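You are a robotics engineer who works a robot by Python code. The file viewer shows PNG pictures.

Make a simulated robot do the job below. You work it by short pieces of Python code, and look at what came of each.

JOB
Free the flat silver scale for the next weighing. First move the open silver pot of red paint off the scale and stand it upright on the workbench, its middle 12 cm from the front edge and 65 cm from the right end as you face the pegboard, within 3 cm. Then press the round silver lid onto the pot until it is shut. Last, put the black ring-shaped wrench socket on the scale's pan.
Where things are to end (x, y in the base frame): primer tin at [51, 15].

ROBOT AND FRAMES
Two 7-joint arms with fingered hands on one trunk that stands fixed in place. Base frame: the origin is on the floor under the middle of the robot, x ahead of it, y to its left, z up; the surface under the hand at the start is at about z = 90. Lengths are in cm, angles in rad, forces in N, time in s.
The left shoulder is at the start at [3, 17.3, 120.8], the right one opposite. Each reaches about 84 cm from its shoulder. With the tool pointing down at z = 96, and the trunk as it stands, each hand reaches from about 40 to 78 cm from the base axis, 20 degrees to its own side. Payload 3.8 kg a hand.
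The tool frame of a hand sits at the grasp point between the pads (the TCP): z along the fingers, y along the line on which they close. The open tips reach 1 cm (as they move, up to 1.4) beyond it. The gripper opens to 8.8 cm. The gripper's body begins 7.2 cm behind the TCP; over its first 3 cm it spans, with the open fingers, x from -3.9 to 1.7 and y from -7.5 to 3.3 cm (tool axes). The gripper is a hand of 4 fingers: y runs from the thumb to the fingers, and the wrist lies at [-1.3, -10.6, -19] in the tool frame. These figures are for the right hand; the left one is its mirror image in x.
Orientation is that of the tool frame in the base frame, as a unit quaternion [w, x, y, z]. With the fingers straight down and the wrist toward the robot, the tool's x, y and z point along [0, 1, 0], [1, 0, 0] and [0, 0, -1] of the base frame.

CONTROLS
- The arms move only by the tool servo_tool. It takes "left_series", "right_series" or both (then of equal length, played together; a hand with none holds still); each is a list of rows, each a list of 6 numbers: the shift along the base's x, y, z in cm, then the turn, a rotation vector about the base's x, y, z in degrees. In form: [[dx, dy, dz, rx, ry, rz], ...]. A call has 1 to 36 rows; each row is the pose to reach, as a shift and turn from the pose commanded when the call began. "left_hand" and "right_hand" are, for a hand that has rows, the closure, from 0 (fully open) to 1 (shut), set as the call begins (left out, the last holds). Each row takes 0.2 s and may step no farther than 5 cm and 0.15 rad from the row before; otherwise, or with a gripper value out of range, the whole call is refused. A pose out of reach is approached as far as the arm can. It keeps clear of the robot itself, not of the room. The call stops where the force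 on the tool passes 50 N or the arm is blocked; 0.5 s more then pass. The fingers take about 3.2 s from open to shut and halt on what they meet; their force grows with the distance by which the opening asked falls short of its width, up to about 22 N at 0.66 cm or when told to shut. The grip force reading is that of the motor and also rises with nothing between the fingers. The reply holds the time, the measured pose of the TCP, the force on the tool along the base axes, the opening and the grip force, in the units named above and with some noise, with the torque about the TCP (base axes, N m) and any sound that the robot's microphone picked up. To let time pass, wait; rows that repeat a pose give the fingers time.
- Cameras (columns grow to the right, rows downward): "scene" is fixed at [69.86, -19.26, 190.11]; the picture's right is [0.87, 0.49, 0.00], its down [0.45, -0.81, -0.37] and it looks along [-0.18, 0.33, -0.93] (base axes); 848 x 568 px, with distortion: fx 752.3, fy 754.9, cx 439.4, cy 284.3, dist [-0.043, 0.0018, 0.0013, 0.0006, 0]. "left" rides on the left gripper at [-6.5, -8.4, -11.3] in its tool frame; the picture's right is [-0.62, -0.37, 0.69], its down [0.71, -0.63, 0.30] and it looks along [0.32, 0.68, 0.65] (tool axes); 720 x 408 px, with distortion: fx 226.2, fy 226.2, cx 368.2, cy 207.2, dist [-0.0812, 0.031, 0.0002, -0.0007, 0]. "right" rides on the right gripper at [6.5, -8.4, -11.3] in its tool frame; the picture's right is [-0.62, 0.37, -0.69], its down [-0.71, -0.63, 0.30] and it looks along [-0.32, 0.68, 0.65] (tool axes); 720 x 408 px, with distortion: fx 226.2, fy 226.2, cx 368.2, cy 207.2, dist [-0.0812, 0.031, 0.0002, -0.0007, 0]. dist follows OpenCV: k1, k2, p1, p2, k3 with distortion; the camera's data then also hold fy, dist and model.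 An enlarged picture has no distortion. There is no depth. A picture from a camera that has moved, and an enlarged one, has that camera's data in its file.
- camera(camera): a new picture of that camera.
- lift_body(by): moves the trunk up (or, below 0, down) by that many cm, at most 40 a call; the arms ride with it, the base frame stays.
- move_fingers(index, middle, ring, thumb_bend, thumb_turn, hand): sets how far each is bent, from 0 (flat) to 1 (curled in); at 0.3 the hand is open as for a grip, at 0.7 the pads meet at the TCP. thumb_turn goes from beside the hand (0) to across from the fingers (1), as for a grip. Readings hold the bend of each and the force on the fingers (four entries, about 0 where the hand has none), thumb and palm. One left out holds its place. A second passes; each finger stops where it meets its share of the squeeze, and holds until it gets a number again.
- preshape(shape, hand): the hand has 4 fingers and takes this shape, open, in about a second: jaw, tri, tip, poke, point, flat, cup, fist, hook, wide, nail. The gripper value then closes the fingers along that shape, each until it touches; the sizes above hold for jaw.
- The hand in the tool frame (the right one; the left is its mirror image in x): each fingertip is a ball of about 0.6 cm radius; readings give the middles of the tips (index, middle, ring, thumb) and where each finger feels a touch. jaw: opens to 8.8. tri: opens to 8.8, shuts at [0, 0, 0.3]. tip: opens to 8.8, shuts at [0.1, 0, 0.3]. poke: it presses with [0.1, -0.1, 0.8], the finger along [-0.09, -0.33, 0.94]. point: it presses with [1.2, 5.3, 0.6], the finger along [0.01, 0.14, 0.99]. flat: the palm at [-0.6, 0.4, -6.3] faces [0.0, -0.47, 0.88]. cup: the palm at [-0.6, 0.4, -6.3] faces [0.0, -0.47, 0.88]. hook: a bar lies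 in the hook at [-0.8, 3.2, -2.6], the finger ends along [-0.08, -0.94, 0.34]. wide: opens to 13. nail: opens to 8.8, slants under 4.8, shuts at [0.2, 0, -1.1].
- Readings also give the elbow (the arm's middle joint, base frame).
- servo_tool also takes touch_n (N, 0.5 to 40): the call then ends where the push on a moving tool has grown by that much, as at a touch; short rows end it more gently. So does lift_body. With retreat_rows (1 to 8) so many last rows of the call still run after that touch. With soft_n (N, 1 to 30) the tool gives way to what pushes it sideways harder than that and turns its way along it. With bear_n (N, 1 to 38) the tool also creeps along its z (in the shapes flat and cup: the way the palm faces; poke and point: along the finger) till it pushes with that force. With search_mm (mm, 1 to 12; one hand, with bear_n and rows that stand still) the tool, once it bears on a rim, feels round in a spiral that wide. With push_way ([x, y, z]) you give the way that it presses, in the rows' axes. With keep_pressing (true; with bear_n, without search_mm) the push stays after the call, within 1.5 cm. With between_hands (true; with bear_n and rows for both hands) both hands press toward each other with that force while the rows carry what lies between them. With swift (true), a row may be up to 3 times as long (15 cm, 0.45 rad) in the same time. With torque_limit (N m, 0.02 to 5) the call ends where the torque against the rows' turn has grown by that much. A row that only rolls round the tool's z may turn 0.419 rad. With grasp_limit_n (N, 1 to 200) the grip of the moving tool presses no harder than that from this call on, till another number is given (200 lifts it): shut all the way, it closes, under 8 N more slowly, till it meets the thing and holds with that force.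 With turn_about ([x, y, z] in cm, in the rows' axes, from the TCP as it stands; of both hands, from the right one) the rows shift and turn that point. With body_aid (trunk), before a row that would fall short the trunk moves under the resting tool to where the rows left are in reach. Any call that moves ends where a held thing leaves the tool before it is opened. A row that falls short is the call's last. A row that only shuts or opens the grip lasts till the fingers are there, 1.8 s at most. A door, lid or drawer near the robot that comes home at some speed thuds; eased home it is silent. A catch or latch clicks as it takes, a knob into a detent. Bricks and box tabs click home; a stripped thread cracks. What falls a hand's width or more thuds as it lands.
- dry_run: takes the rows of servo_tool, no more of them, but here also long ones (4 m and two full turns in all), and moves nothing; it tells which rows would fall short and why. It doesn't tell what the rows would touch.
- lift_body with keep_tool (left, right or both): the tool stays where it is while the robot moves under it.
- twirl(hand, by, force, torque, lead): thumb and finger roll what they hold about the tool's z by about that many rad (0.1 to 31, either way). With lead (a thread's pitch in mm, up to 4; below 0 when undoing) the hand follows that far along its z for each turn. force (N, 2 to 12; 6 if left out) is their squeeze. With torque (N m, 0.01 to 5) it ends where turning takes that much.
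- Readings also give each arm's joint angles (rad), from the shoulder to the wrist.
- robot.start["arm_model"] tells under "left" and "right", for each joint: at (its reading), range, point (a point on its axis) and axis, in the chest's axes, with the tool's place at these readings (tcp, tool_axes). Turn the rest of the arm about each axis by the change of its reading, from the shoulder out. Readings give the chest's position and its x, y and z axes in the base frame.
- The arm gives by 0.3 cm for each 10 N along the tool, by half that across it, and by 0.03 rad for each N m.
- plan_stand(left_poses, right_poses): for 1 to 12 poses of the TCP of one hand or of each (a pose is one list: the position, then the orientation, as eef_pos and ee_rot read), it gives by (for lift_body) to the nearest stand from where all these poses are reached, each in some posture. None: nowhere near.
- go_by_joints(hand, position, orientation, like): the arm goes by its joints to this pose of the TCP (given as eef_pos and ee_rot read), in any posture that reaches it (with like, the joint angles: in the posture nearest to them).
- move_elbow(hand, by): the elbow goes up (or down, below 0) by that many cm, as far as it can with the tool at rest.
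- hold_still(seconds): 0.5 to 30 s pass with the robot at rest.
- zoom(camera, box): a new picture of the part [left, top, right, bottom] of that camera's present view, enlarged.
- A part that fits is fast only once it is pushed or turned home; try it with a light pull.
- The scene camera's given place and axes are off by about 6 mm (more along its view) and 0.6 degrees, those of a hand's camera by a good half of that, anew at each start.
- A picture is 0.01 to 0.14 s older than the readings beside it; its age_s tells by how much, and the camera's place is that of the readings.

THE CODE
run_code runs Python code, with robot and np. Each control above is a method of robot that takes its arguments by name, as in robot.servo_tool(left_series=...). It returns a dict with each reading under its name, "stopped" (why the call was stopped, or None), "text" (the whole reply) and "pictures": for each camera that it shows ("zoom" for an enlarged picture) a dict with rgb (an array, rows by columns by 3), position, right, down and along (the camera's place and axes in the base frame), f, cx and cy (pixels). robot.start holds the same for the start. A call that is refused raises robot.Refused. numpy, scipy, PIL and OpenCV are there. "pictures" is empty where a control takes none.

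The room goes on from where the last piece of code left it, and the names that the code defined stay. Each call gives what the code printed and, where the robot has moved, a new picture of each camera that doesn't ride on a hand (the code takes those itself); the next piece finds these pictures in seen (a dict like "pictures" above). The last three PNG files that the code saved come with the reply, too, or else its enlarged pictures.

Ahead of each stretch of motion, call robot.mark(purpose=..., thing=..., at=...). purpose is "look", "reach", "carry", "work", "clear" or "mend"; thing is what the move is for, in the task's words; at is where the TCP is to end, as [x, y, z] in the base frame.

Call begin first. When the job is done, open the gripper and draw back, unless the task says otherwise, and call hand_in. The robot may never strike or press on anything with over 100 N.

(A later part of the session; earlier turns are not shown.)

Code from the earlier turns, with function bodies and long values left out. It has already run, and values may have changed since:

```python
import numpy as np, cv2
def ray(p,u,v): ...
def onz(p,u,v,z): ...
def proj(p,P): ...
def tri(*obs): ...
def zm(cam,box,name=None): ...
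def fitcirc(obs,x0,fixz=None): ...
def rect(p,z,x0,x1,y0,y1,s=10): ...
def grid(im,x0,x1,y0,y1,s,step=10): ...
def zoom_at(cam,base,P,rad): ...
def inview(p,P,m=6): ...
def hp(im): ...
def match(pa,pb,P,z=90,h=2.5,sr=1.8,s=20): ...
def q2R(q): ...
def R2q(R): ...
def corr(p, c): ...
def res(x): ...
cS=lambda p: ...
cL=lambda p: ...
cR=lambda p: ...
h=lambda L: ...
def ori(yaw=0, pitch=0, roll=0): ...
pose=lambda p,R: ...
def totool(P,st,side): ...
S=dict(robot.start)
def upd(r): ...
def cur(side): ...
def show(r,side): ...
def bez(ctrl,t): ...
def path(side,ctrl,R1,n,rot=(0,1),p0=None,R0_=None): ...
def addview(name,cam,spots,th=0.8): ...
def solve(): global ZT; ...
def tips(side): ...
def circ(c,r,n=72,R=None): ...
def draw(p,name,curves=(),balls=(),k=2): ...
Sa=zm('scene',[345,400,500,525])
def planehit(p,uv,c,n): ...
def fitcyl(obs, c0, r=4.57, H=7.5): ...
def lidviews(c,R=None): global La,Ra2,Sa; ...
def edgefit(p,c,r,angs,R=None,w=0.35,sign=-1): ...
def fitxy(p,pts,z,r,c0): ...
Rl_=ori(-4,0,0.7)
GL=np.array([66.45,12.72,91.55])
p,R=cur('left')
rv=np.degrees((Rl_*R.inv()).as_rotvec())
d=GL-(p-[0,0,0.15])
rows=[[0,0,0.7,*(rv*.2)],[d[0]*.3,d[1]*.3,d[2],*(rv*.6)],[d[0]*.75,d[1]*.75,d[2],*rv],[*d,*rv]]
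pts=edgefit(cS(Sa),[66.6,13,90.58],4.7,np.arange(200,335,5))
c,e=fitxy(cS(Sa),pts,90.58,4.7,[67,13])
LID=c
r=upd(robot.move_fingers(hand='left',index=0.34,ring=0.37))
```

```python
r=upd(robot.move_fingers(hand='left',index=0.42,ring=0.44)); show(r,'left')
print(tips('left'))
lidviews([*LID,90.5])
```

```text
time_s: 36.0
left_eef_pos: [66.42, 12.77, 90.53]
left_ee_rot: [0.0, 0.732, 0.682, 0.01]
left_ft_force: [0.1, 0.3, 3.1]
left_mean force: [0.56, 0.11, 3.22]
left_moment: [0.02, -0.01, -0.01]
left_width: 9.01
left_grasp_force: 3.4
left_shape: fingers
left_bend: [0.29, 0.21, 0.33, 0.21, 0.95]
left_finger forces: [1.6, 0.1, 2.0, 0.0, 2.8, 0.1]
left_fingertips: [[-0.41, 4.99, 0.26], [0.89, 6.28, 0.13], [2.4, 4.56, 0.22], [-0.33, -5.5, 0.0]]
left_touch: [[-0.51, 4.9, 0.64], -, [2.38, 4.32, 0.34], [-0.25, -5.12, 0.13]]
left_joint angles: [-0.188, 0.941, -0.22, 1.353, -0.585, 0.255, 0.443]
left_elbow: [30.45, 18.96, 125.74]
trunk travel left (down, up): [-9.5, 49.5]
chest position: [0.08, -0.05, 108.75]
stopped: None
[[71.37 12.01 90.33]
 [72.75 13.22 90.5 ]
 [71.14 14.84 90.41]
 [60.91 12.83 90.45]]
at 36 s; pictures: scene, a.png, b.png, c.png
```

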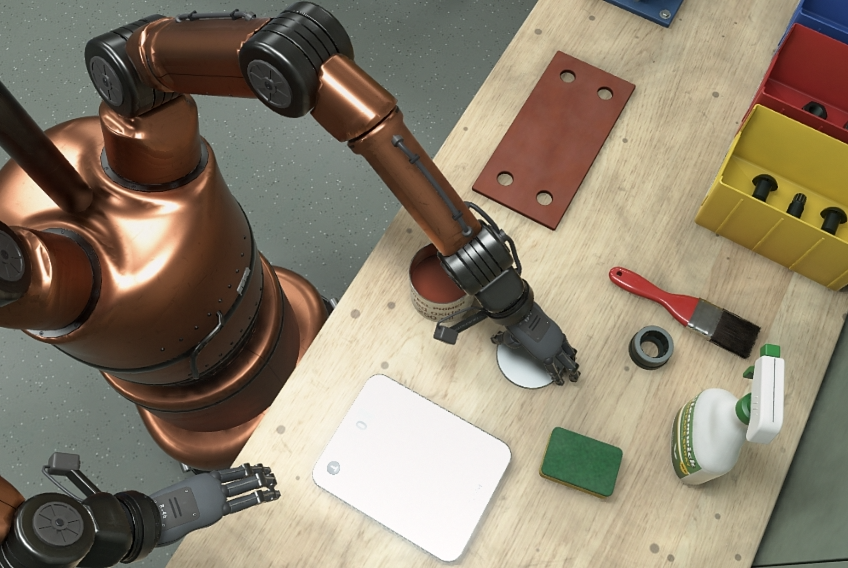

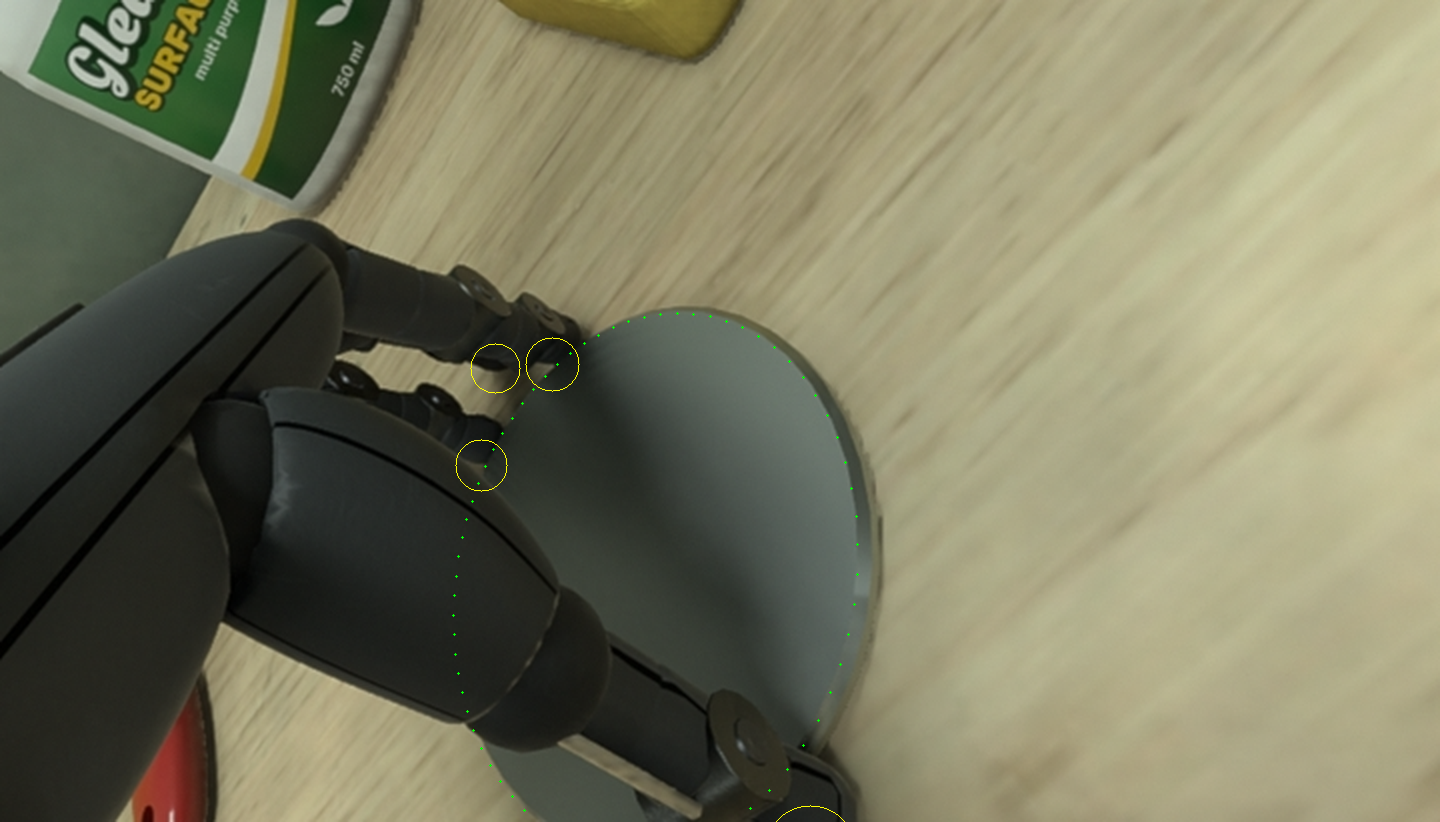

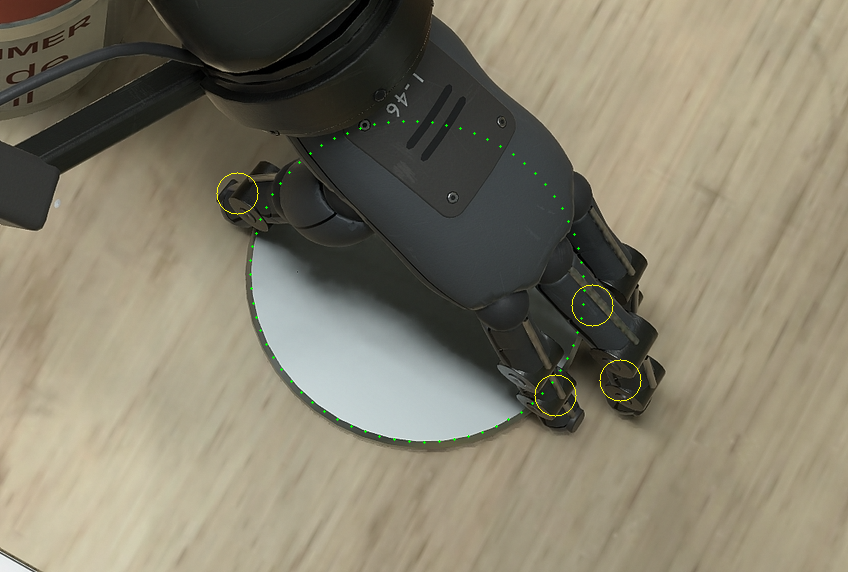

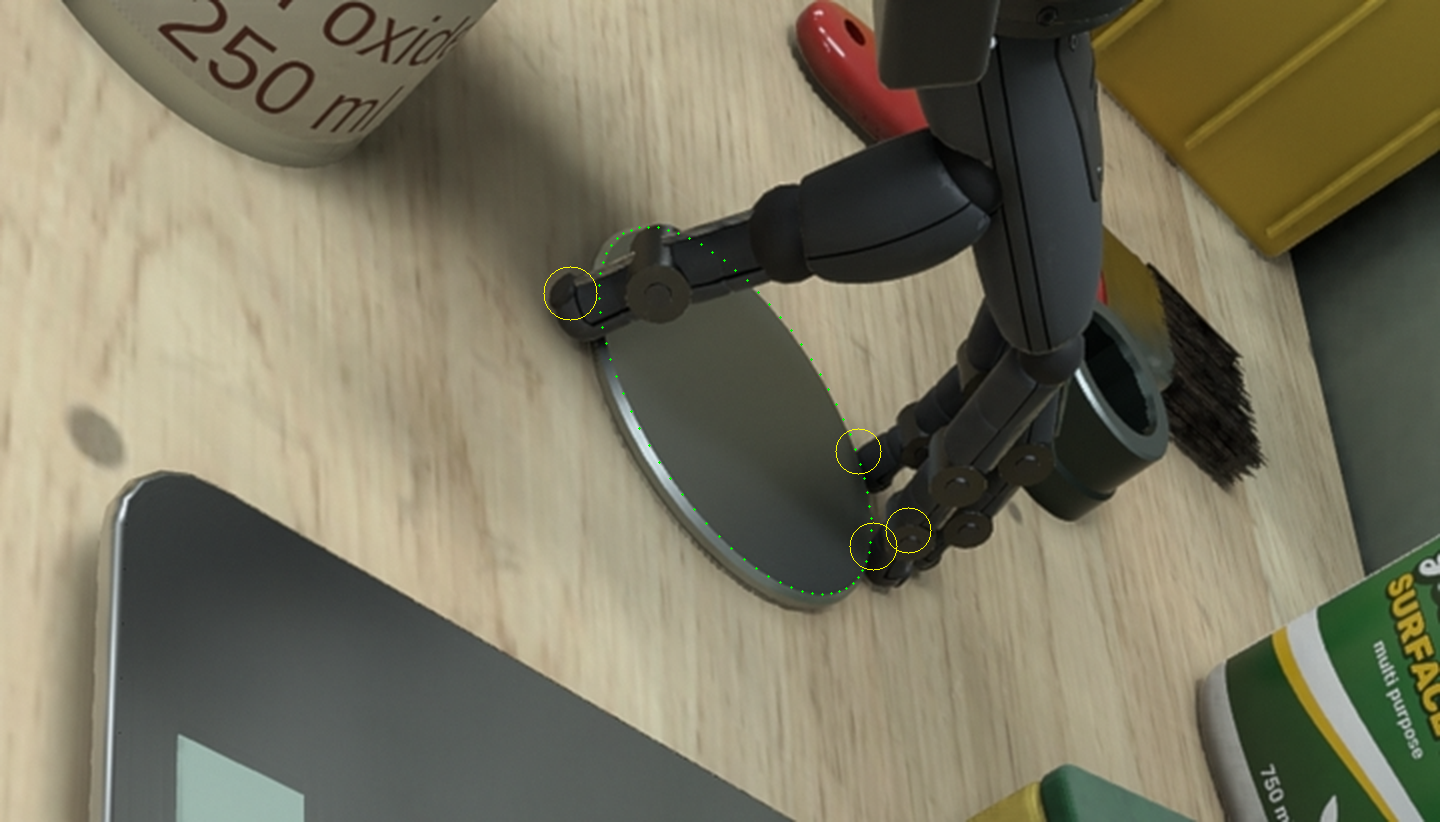

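```python
robot.mark(purpose='carry',thing='round silver lid',at=[51.2,14.9,98.1])
r=upd(robot.servo_tool(left_series=[[0,0,z,0,0,0] for z in (0.1,0.25,0.5,0.85,1.2,1.4)])); show(r,'left')
print(tips('left'))
lidviews([66.4,13.05,91.7])
```

```text
time_s: 37.5
left_eef_pos: [66.33, 12.77, 91.79]
left_ee_rot: [-0.003, 0.732, 0.681, 0.009]
left_ft_force: [0.0, 0.2, 0.3]
left_moment: [-0.04, 0.0, -0.01]
left_width: 8.47
left_grasp_force: 0.1
left_shape: fingers
left_bend: [0.31, 0.21, 0.35, 0.37, 0.96]
left_finger forces: [0.0, 0.0, 0.1, 0.1, 0.0, 0.0]
left_fingertips: [[-0.54, 4.86, 0.26], [0.89, 6.28, 0.13], [2.37, 4.38, 0.37], [-0.31, -5.16, 0.15]]
left_joint angles: [-0.187, 0.916, -0.204, 1.354, -0.579, 0.286, 0.428]
left_elbow: [30.47, 18.97, 126.16]
left joints allow a turn about the tool's z of: [1.222, -1.396]
trunk travel left (down, up): [-9.5, 49.5]
chest position: [0.1, -0.04, 108.75]
stopped in row 6 (left hand): the held thing left the tool; the commanded pose is now the measured one
stopped: stopped in row 6 (left hand): the held thing left the tool; the commanded pose is now the measured one
[[71.14 11.89 91.56]
 [72.66 13.21 91.72]
 [70.87 14.82 91.5 ]
 [61.16 12.84 91.59]]
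at 37 s; pictures: scene, a.png, b.png, c.png
```

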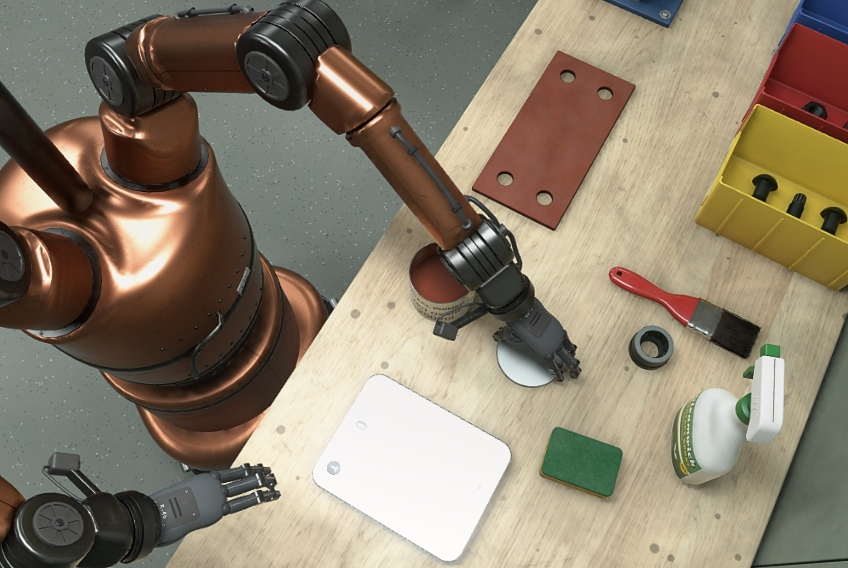

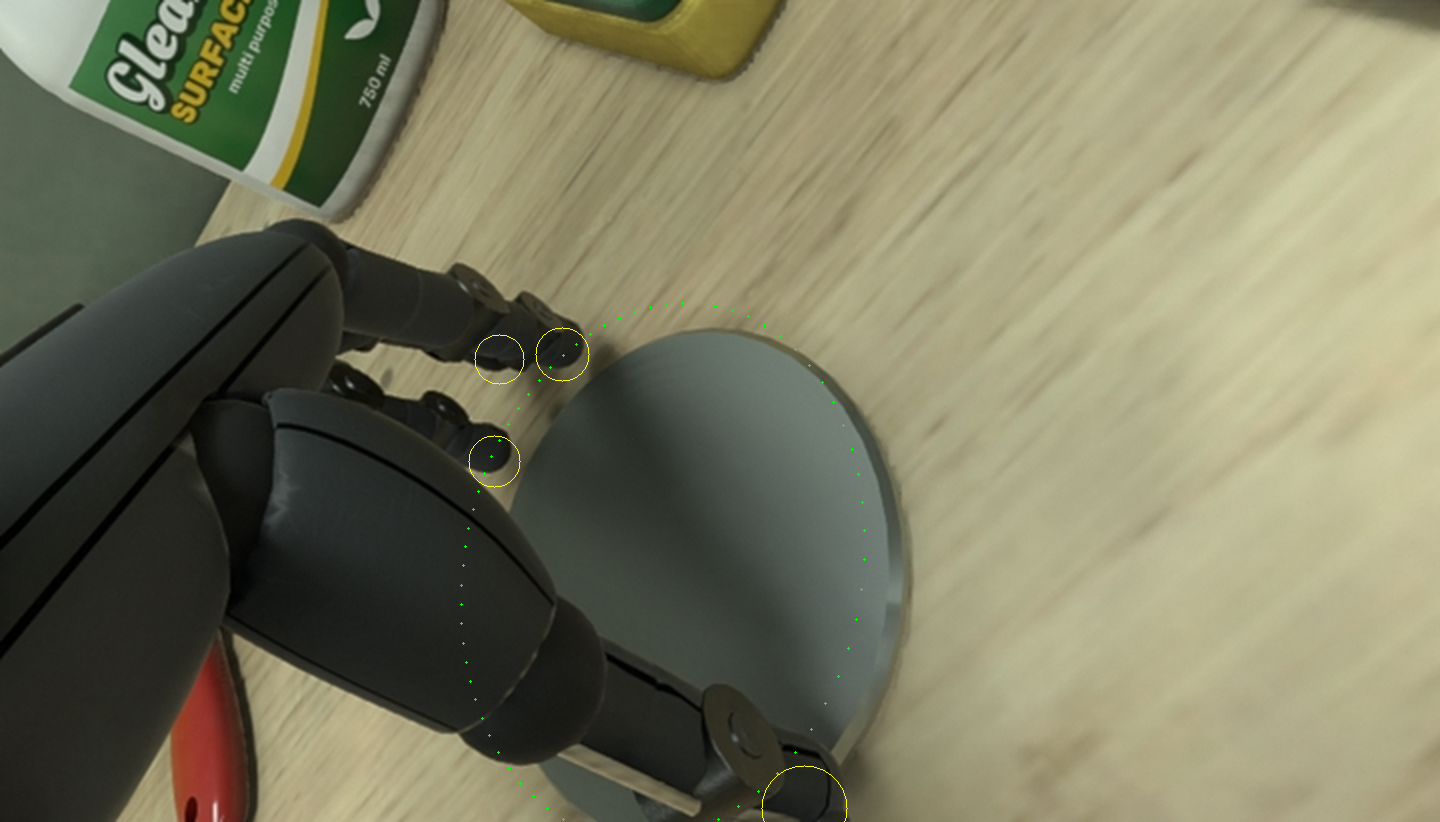

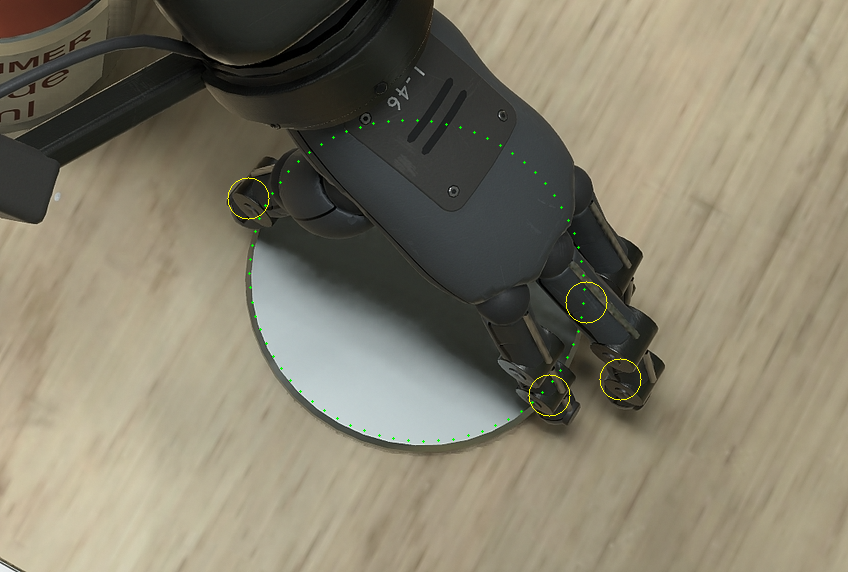

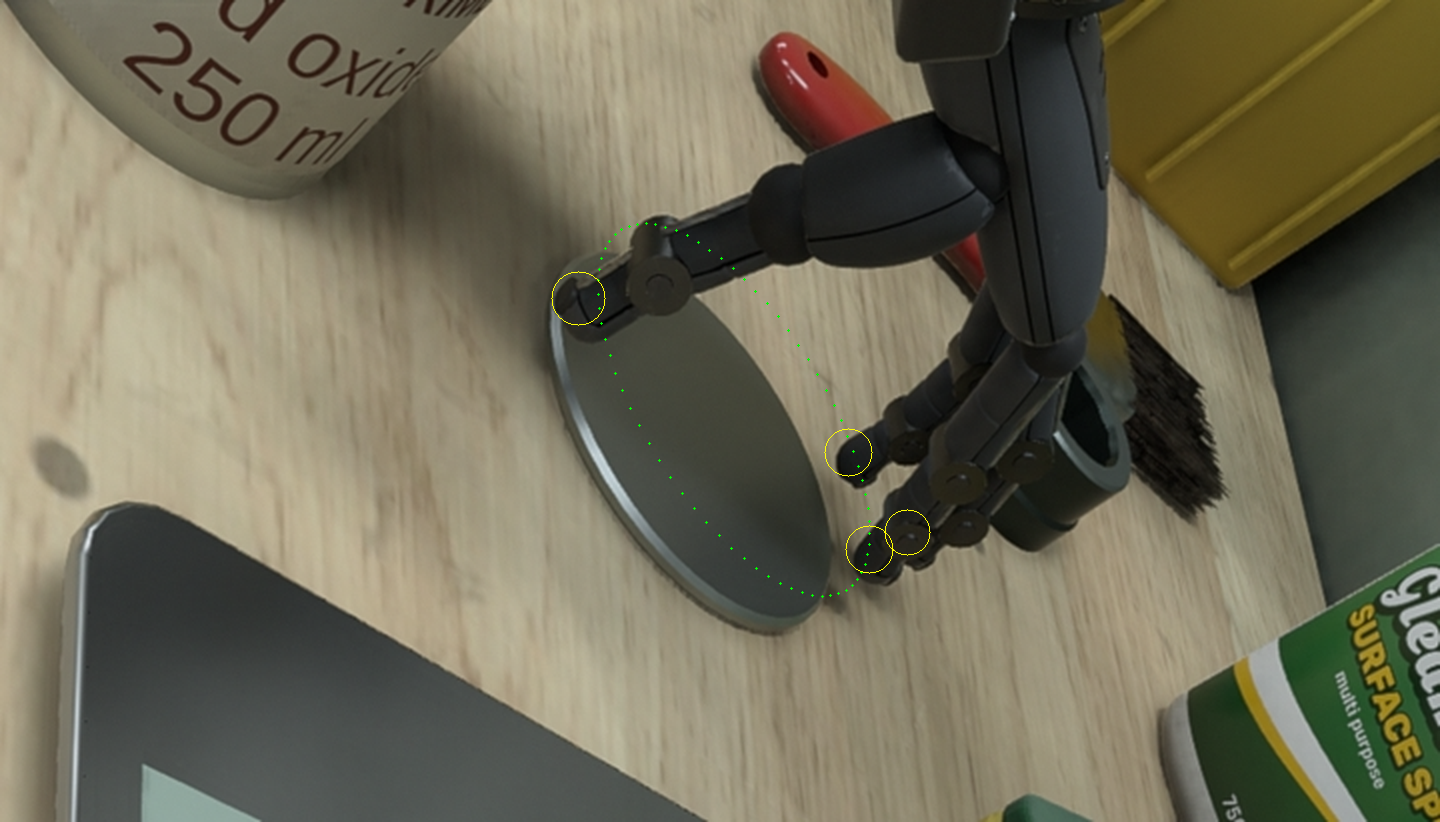

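```python
pts=edgefit(cS(Sa),[66.35,13.3,90.58],4.7,np.arange(200,335,5)); c,e=fitxy(cS(Sa),pts,90.58,4.7,[67,13]); print(c,e); LID=c
robot.mark(purpose='mend',thing='round silver lid',at=[float(LID[0]-0.15),float(LID[1]-0.2),90.5])
r=upd(robot.move_fingers(hand='left',index=0.22,middle=0.15,ring=0.24,thumb_bend=0.25)); show(r,'left')
print(tips('left'))
```

```text
[66.43 13.29] 0.007
time_s: 38.7
left_eef_pos: [66.35, 12.77, 91.8]
left_ee_rot: [-0.003, 0.732, 0.681, 0.009]
left_ft_force: [0.3, -0.4, 0.1]
left_mean force: [0.05, 0.23, 0.25]
left_moment: [0.01, 0.04, 0.0]
left_width: 8.92
left_grasp_force: 0.0
left_shape: fingers
left_bend: [0.29, 0.15, 0.26, 0.24, 0.95]
left_finger forces: [0.1, 0.1, 0.0, 0.0, 0.0, 0.0]
left_fingertips: [[-0.55, 4.97, 0.25], [0.8, 7.05, -0.2], [2.36, 5.42, 0.05], [-0.31, -5.41, 0.04]]
left_joint angles: [-0.187, 0.916, -0.204, 1.354, -0.579, 0.286, 0.428]
left_elbow: [30.47, 18.97, 126.16]
trunk travel left (down, up): [-9.5, 49.5]
chest position: [0.1, -0.05, 108.75]
stopped: None
[[71.27 11.87 91.58]
 [73.44 13.06 92.07]
 [71.93 14.73 91.83]
 [60.93 12.85 91.71]]
at 39 s; pictures: scene
```

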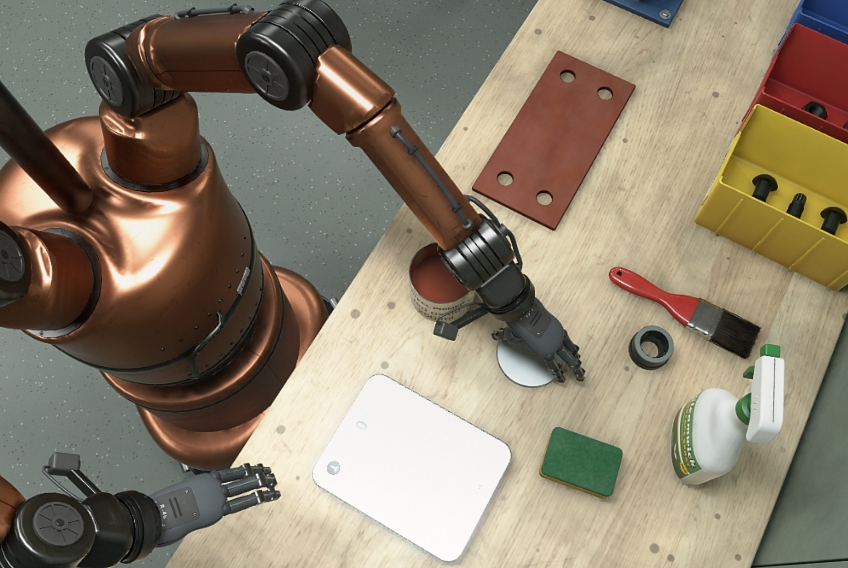

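```python
lidviews([*LID,90.55])
```

```text
at 39 s; pictures: a.png, b.png, c.png
```

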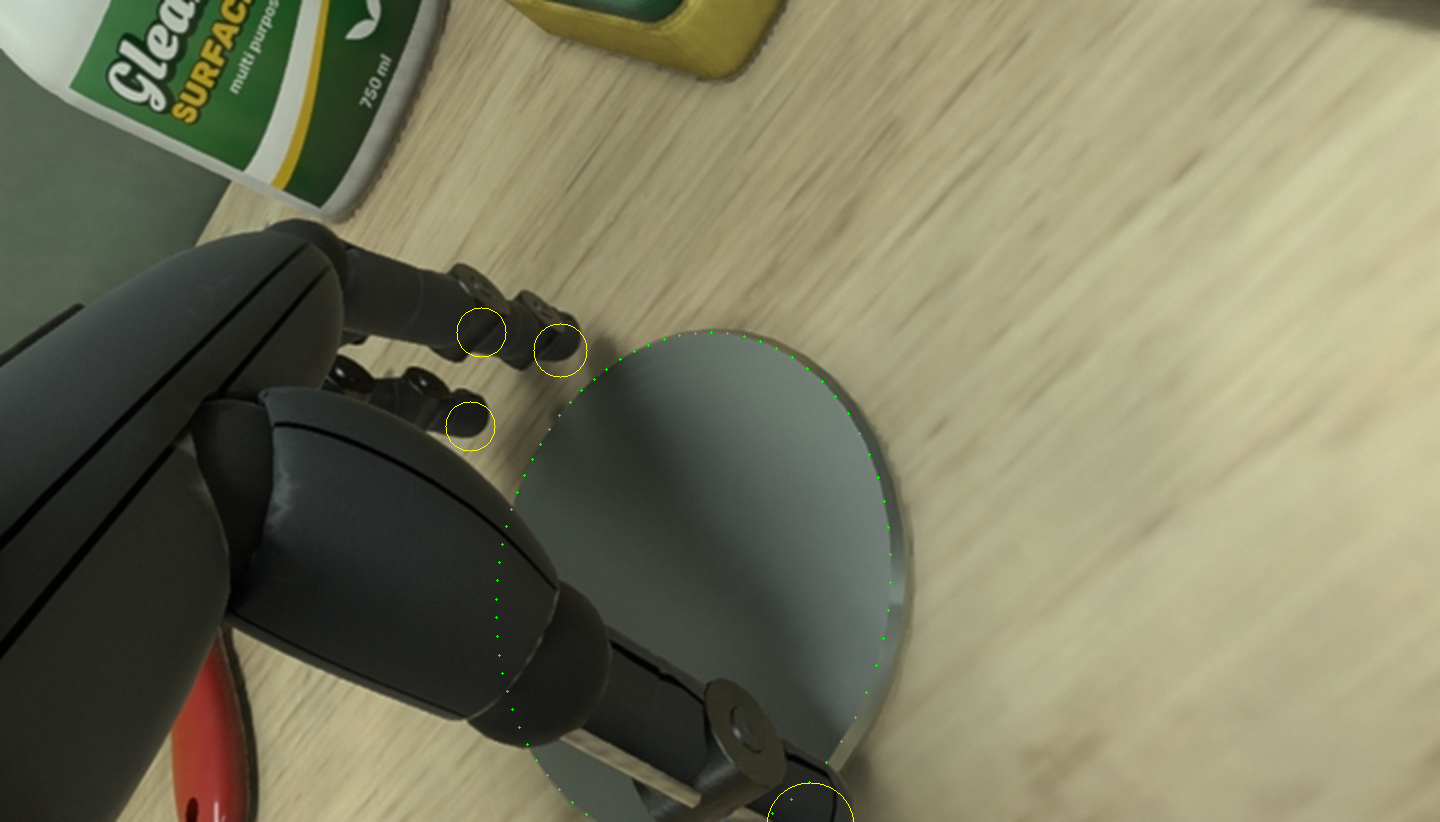

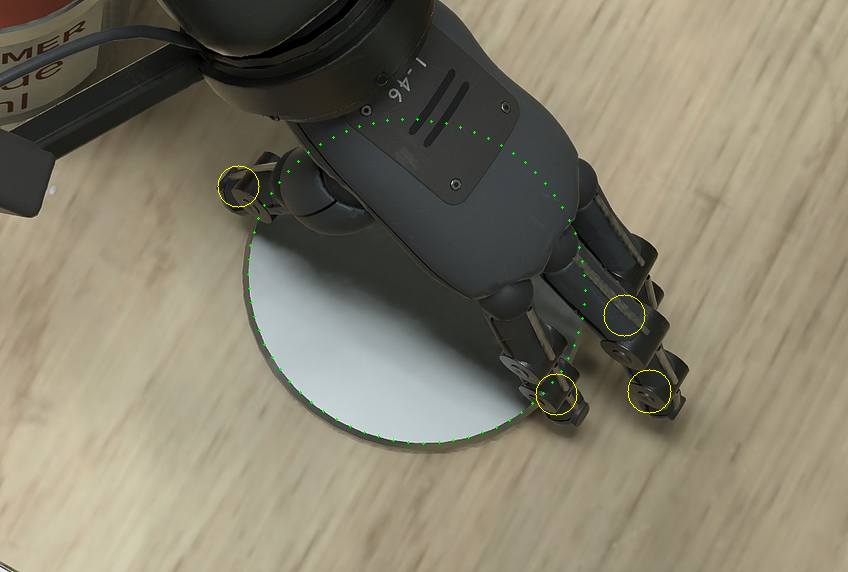

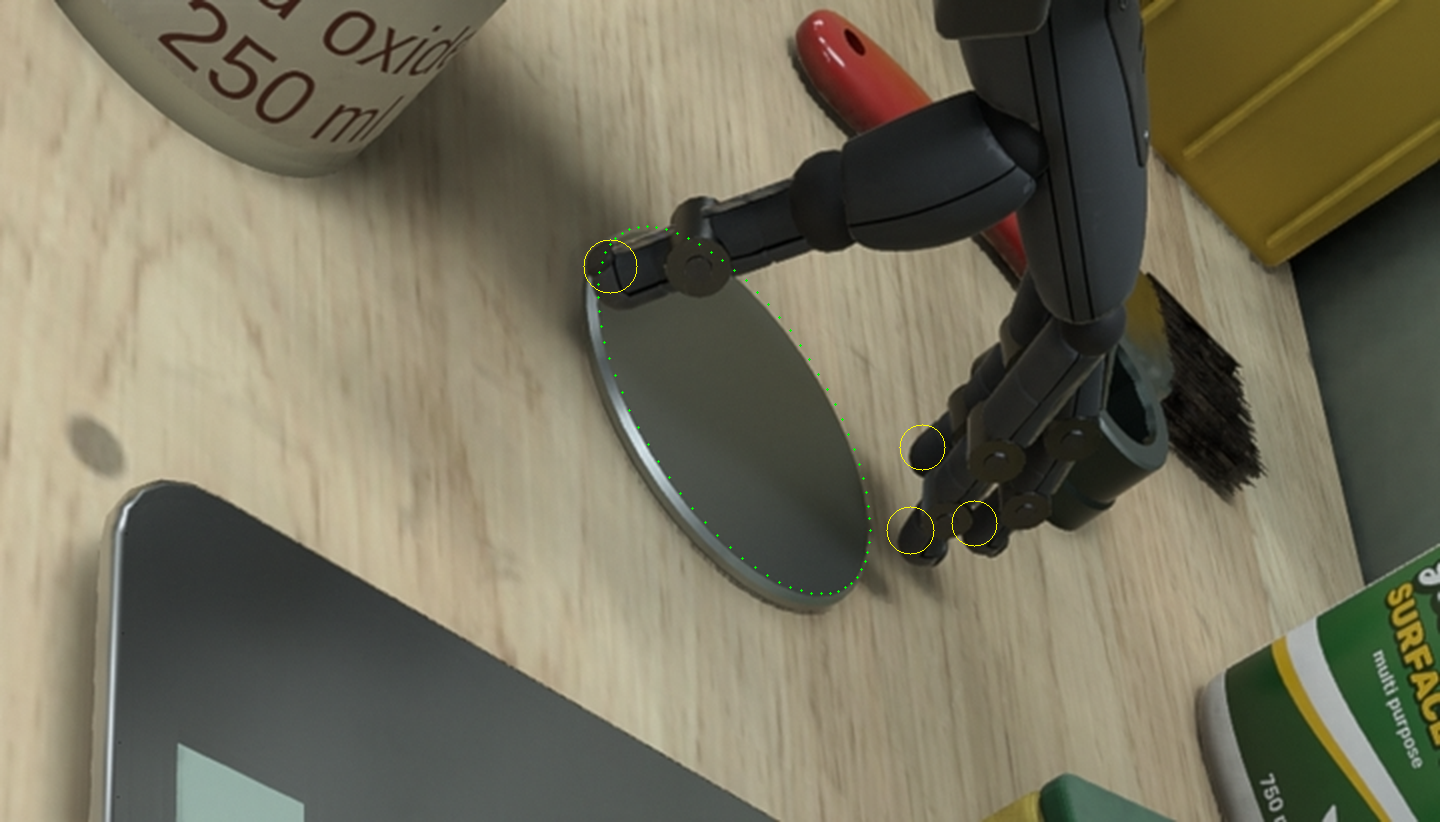

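```python
r=upd(robot.servo_tool(left_series=[[0,0.1,-0.2,0,0,0],[0,0.15,-0.35,0,0,0]],grasp_limit_n=200)); show(r,'left')
if S['left_fingertips'][0][1]<5.6:
    r=upd(robot.move_fingers(hand='left',index=0.2)); show(r,'left')
print(tips('left'))
```

```text
time_s: 39.6
left_eef_pos: [66.24, 13.06, 91.52]
left_ee_rot: [-0.003, 0.732, 0.681, 0.009]
left_ft_force: [0.1, 0.2, -0.8]
left_moment: [-0.02, 0.05, -0.03]
left_width: 9.54
left_grasp_force: 0.1
left_shape: fingers
left_bend: [0.24, 0.15, 0.24, 0.21, 0.95]
left_finger forces: [0.0, 0.0, 0.0, 0.1, 0.0, 0.1]
left_fingertips: [[-0.6, 5.68, -0.09], [0.8, 7.05, -0.2], [2.33, 5.8, -0.28], [-0.31, -5.41, 0.04]]
left_joint angles: [-0.183, 0.92, -0.208, 1.358, -0.581, 0.278, 0.428]
left_elbow: [30.45, 19.26, 125.95]
left joints allow a turn about the tool's z of: [1.222, -1.396]
trunk travel left (down, up): [-9.5, 49.5]
chest position: [0.1, -0.04, 108.75]
stopped: None
[[71.86 12.05 91.64]
 [73.33 13.35 91.79]
 [72.19 14.96 91.89]
 [60.82 13.14 91.43]]
at 40 s; pictures: scene
```

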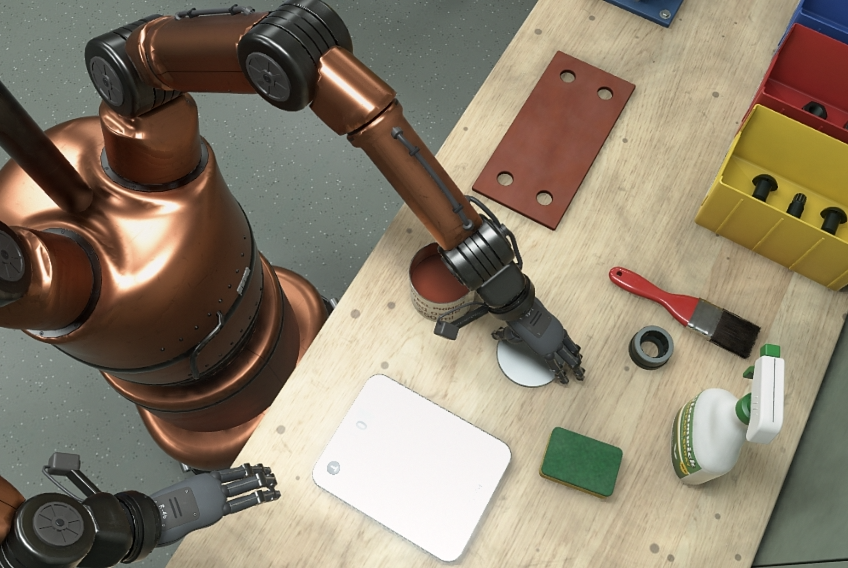

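```python
r=upd(robot.servo_tool(left_series=[[0.05,0,-0.35,0,0,0]]+[[0.08,0,-0.6,0,0,0]]*4,bear_n=4)); show(r,'left')
print(tips('left'))
if r['left_eef_pos'][2]<90.62:
    r=upd(robot.move_fingers(hand='left',index=0.37,ring=0.40,thumb_bend=0.30)); show(r,'left')
    print(tips('left'))
lidviews([*LID,90.55])
```

```text
time_s: 41.1
left_eef_pos: [66.36, 12.99, 90.35]
left_ee_rot: [-0.004, 0.732, 0.681, 0.006]
left_ft_force: [-0.2, 1.2, 3.1]
left_mean force: [0.55, 0.55, 2.72]
left_moment: [0.0, 0.16, -0.03]
left_width: 9.89
left_grasp_force: 1.2
left_shape: fingers
left_bend: [0.23, 0.15, 0.24, 0.11, 0.94]
left_finger forces: [0.2, 0.1, 0.0, 0.0, 2.7, 0.1]
left_fingertips: [[-0.62, 5.9, -0.14], [0.8, 7.05, -0.2], [2.33, 5.8, -0.28], [-0.82, -5.59, -0.12]]
left_touch: [-, -, -, [-0.89, -5.61, 0.44]]
left_joint angles: [-0.175, 0.942, -0.208, 1.346, -0.579, 0.267, 0.428]
left_elbow: [30.73, 18.95, 125.55]
left joints allow a turn about the tool's z of: [1.222, -1.396]
trunk travel left (down, up): [-9.5, 49.5]
chest position: [0.08, -0.04, 108.75]
stopped: None
[[72.2  11.94 90.49]
 [73.45 13.28 90.58]
 [72.31 14.89 90.68]
 [60.73 12.57 90.45]]
time_s: 42.4
left_eef_pos: [66.5, 12.9, 90.57]
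left_ee_rot: [0.001, 0.732, 0.681, 0.01]
left_ft_force: [-0.7, 1.1, 5.9]
left_mean force: [0.87, 0.32, 4.5]
left_moment: [-0.05, -0.03, -0.01]
left_width: 8.56
left_grasp_force: 7.7
left_shape: fingers
left_bend: [0.3, 0.15, 0.36, 0.33, 0.85]
left_finger forces: [3.3, 0.0, 4.2, 0.0, 7.8, 0.0]
left_fingertips: [[-0.6, 4.89, 0.27], [0.8, 7.05, -0.2], [2.41, 4.34, -0.06], [-1.8, -5.06, 0.03]]
left_touch: [[-0.56, 4.77, 0.49], -, [2.32, 4.01, 0.22], [-1.75, -4.62, 0.09]]
left_joint angles: [-0.18, 0.941, -0.213, 1.351, -0.581, 0.255, 0.433]
left_elbow: [30.83, 18.72, 125.33]
trunk travel left (down, up): [-9.5, 49.5]
chest position: [0.04, -0.05, 108.75]
stopped: None
[[71.34 11.95 90.37]
 [73.59 13.19 90.89]
 [71.   14.99 90.73]
 [61.32 11.47 90.44]]
at 42 s; pictures: scene, a.png, b.png, c.png
```

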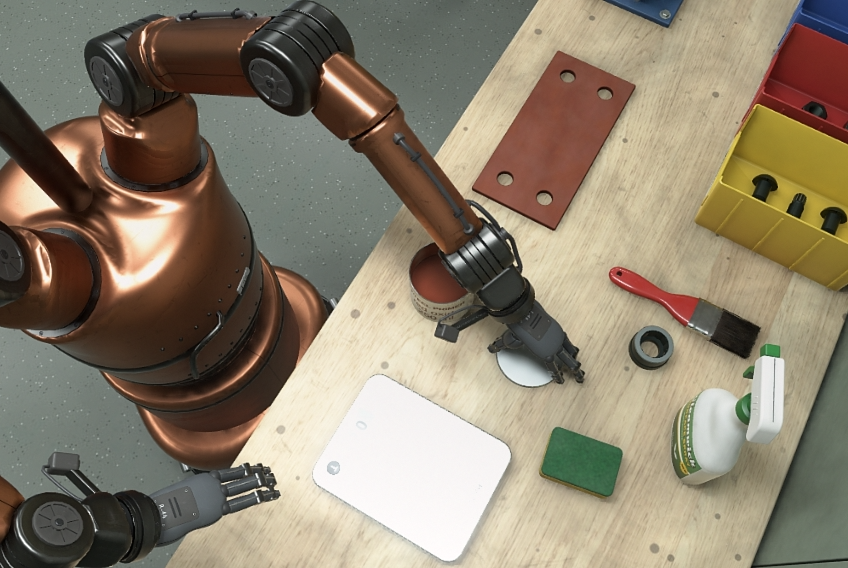

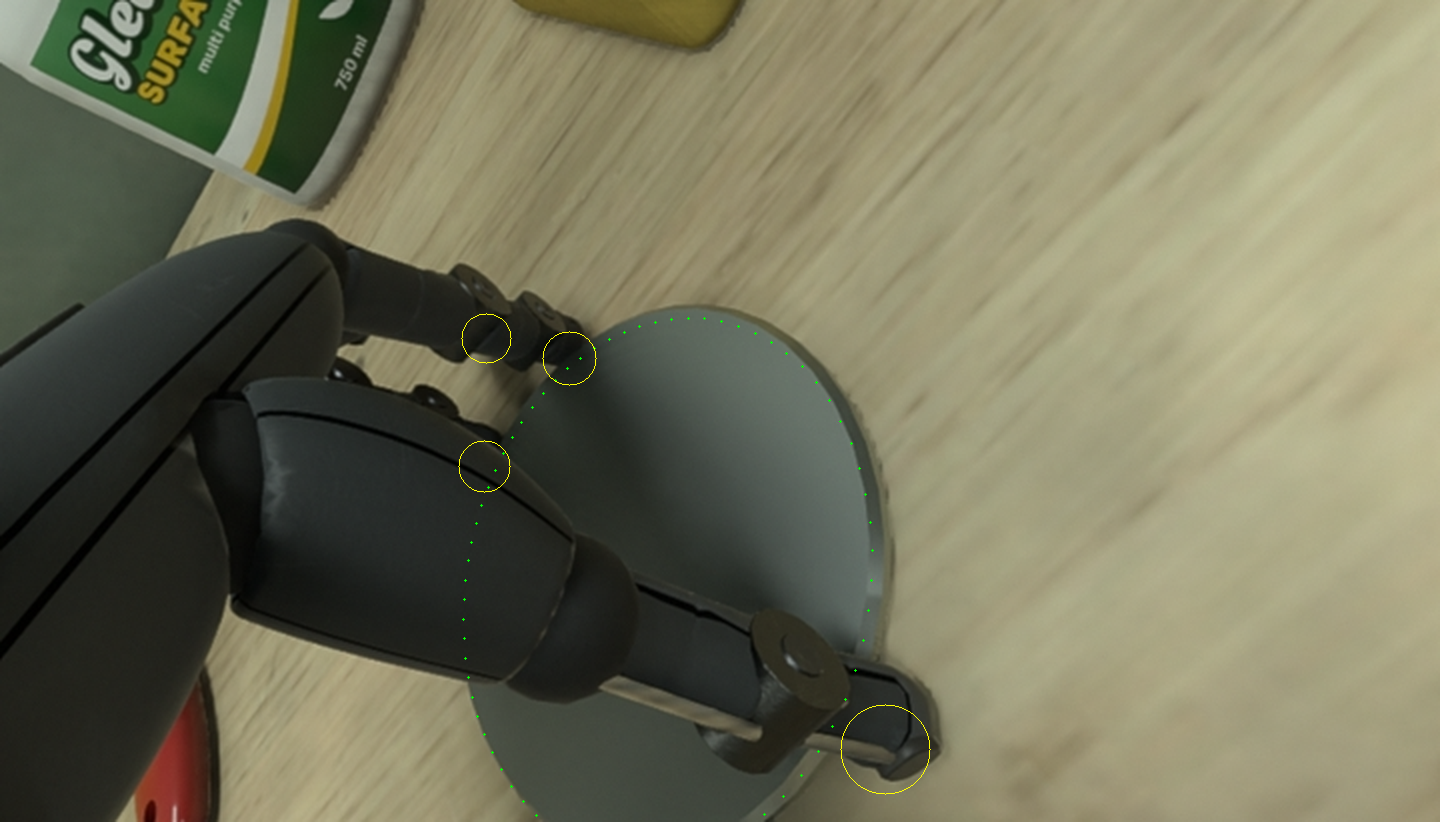

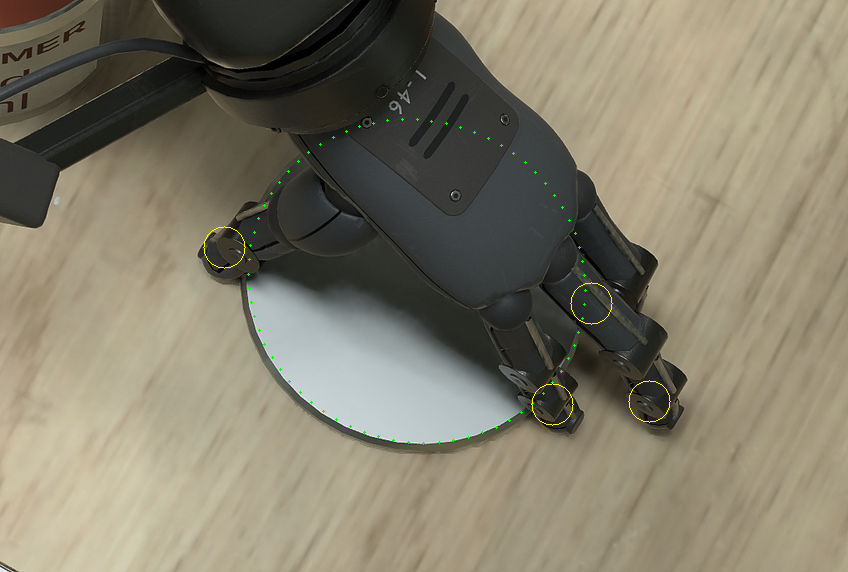

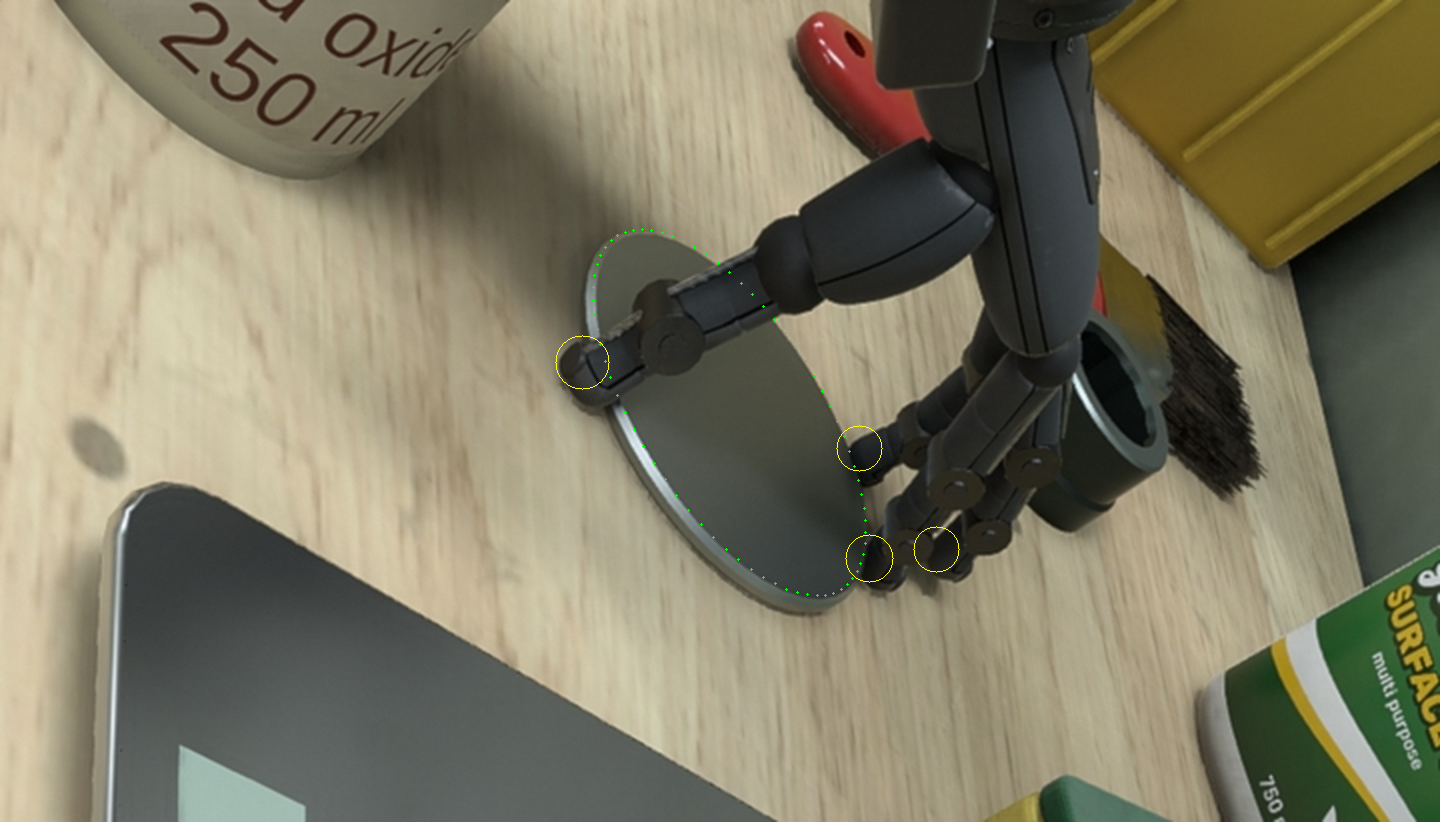

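```python
r=upd(robot.move_fingers(hand='left',index=0.28,ring=0.27,thumb_turn=0.97)); show(r,'left'); print(tips('left'))
r=upd(robot.servo_tool(left_series=[[0,0,0,-2,-0.2,0]]+[[0,0,0,-4.5,-0.4,0]]*2,bear_n=4)); show(r,'left'); print(tips('left'))
lidviews([*LID,90.55])
```

```text
time_s: 43.7
left_eef_pos: [66.53, 12.77, 90.44]
left_ee_rot: [0.0, 0.732, 0.681, 0.009]
left_ft_force: [1.1, -1.3, 3.2]
left_mean force: [-0.03, -0.6, 4.21]
left_moment: [-0.01, -0.11, -0.02]
left_width: 9.09
left_grasp_force: 2.7
left_shape: fingers
left_bend: [0.27, 0.15, 0.27, 0.08, 1.0]
left_finger forces: [3.3, 0.0, 0.0, 0.1, 1.9, 0.0]
left_fingertips: [[-0.64, 5.29, 0.13], [0.8, 7.05, -0.2], [2.53, 5.42, -0.23], [1.12, -5.16, -0.07]]
left_touch: [[-0.53, 5.07, 0.24], -, -, [1.24, -4.88, 0.23]]
left_joint angles: [-0.183, 0.942, -0.216, 1.351, -0.581, 0.253, 0.435]
left_elbow: [30.84, 18.6, 125.39]
trunk travel left (down, up): [-9.5, 49.5]
chest position: [0.08, -0.07, 108.75]
stopped: None
[[71.76 11.75 90.37]
 [73.62 13.06 90.74]
 [72.11 14.9  90.77]
 [61.46 14.26 90.46]]
time_s: 44.8
left_eef_pos: [66.52, 12.78, 90.42]
left_ee_rot: [0.03, 0.732, 0.681, -0.015]
left_ft_force: [-0.2, -2.1, 3.3]
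left_moment: [-0.01, -0.12, -0.02]
left_width: 8.94
left_grasp_force: 3.8
left_shape: fingers
left_bend: [0.3, 0.15, 0.27, 0.14, 1.0]
left_finger forces: [4.8, 0.0, 0.1, 0.0, 2.5, 0.1]
left_fingertips: [[-0.59, 4.95, 0.21], [0.8, 7.05, -0.2], [2.37, 5.25, -0.12], [1.77, -5.17, -0.28]]
left_touch: [[-0.46, 4.58, 0.32], -, -, [1.88, -4.86, -0.12]]
left_joint angles: [-0.096, 0.925, -0.119, 1.36, -0.555, 0.234, 0.386]
left_elbow: [30.66, 21.13, 125.31]
left joints allow a turn about the tool's z of: [1.222, -1.396]
trunk travel left (down, up): [-9.5, 49.5]
chest position: [0.08, -0.07, 108.75]
stopped: None
[[71.42 11.83 90.36]
 [73.6  13.09 90.73]
 [71.93 14.77 90.51]
 [61.49 14.93 90.47]]
at 45 s; pictures: scene, a.png, b.png, c.png
```

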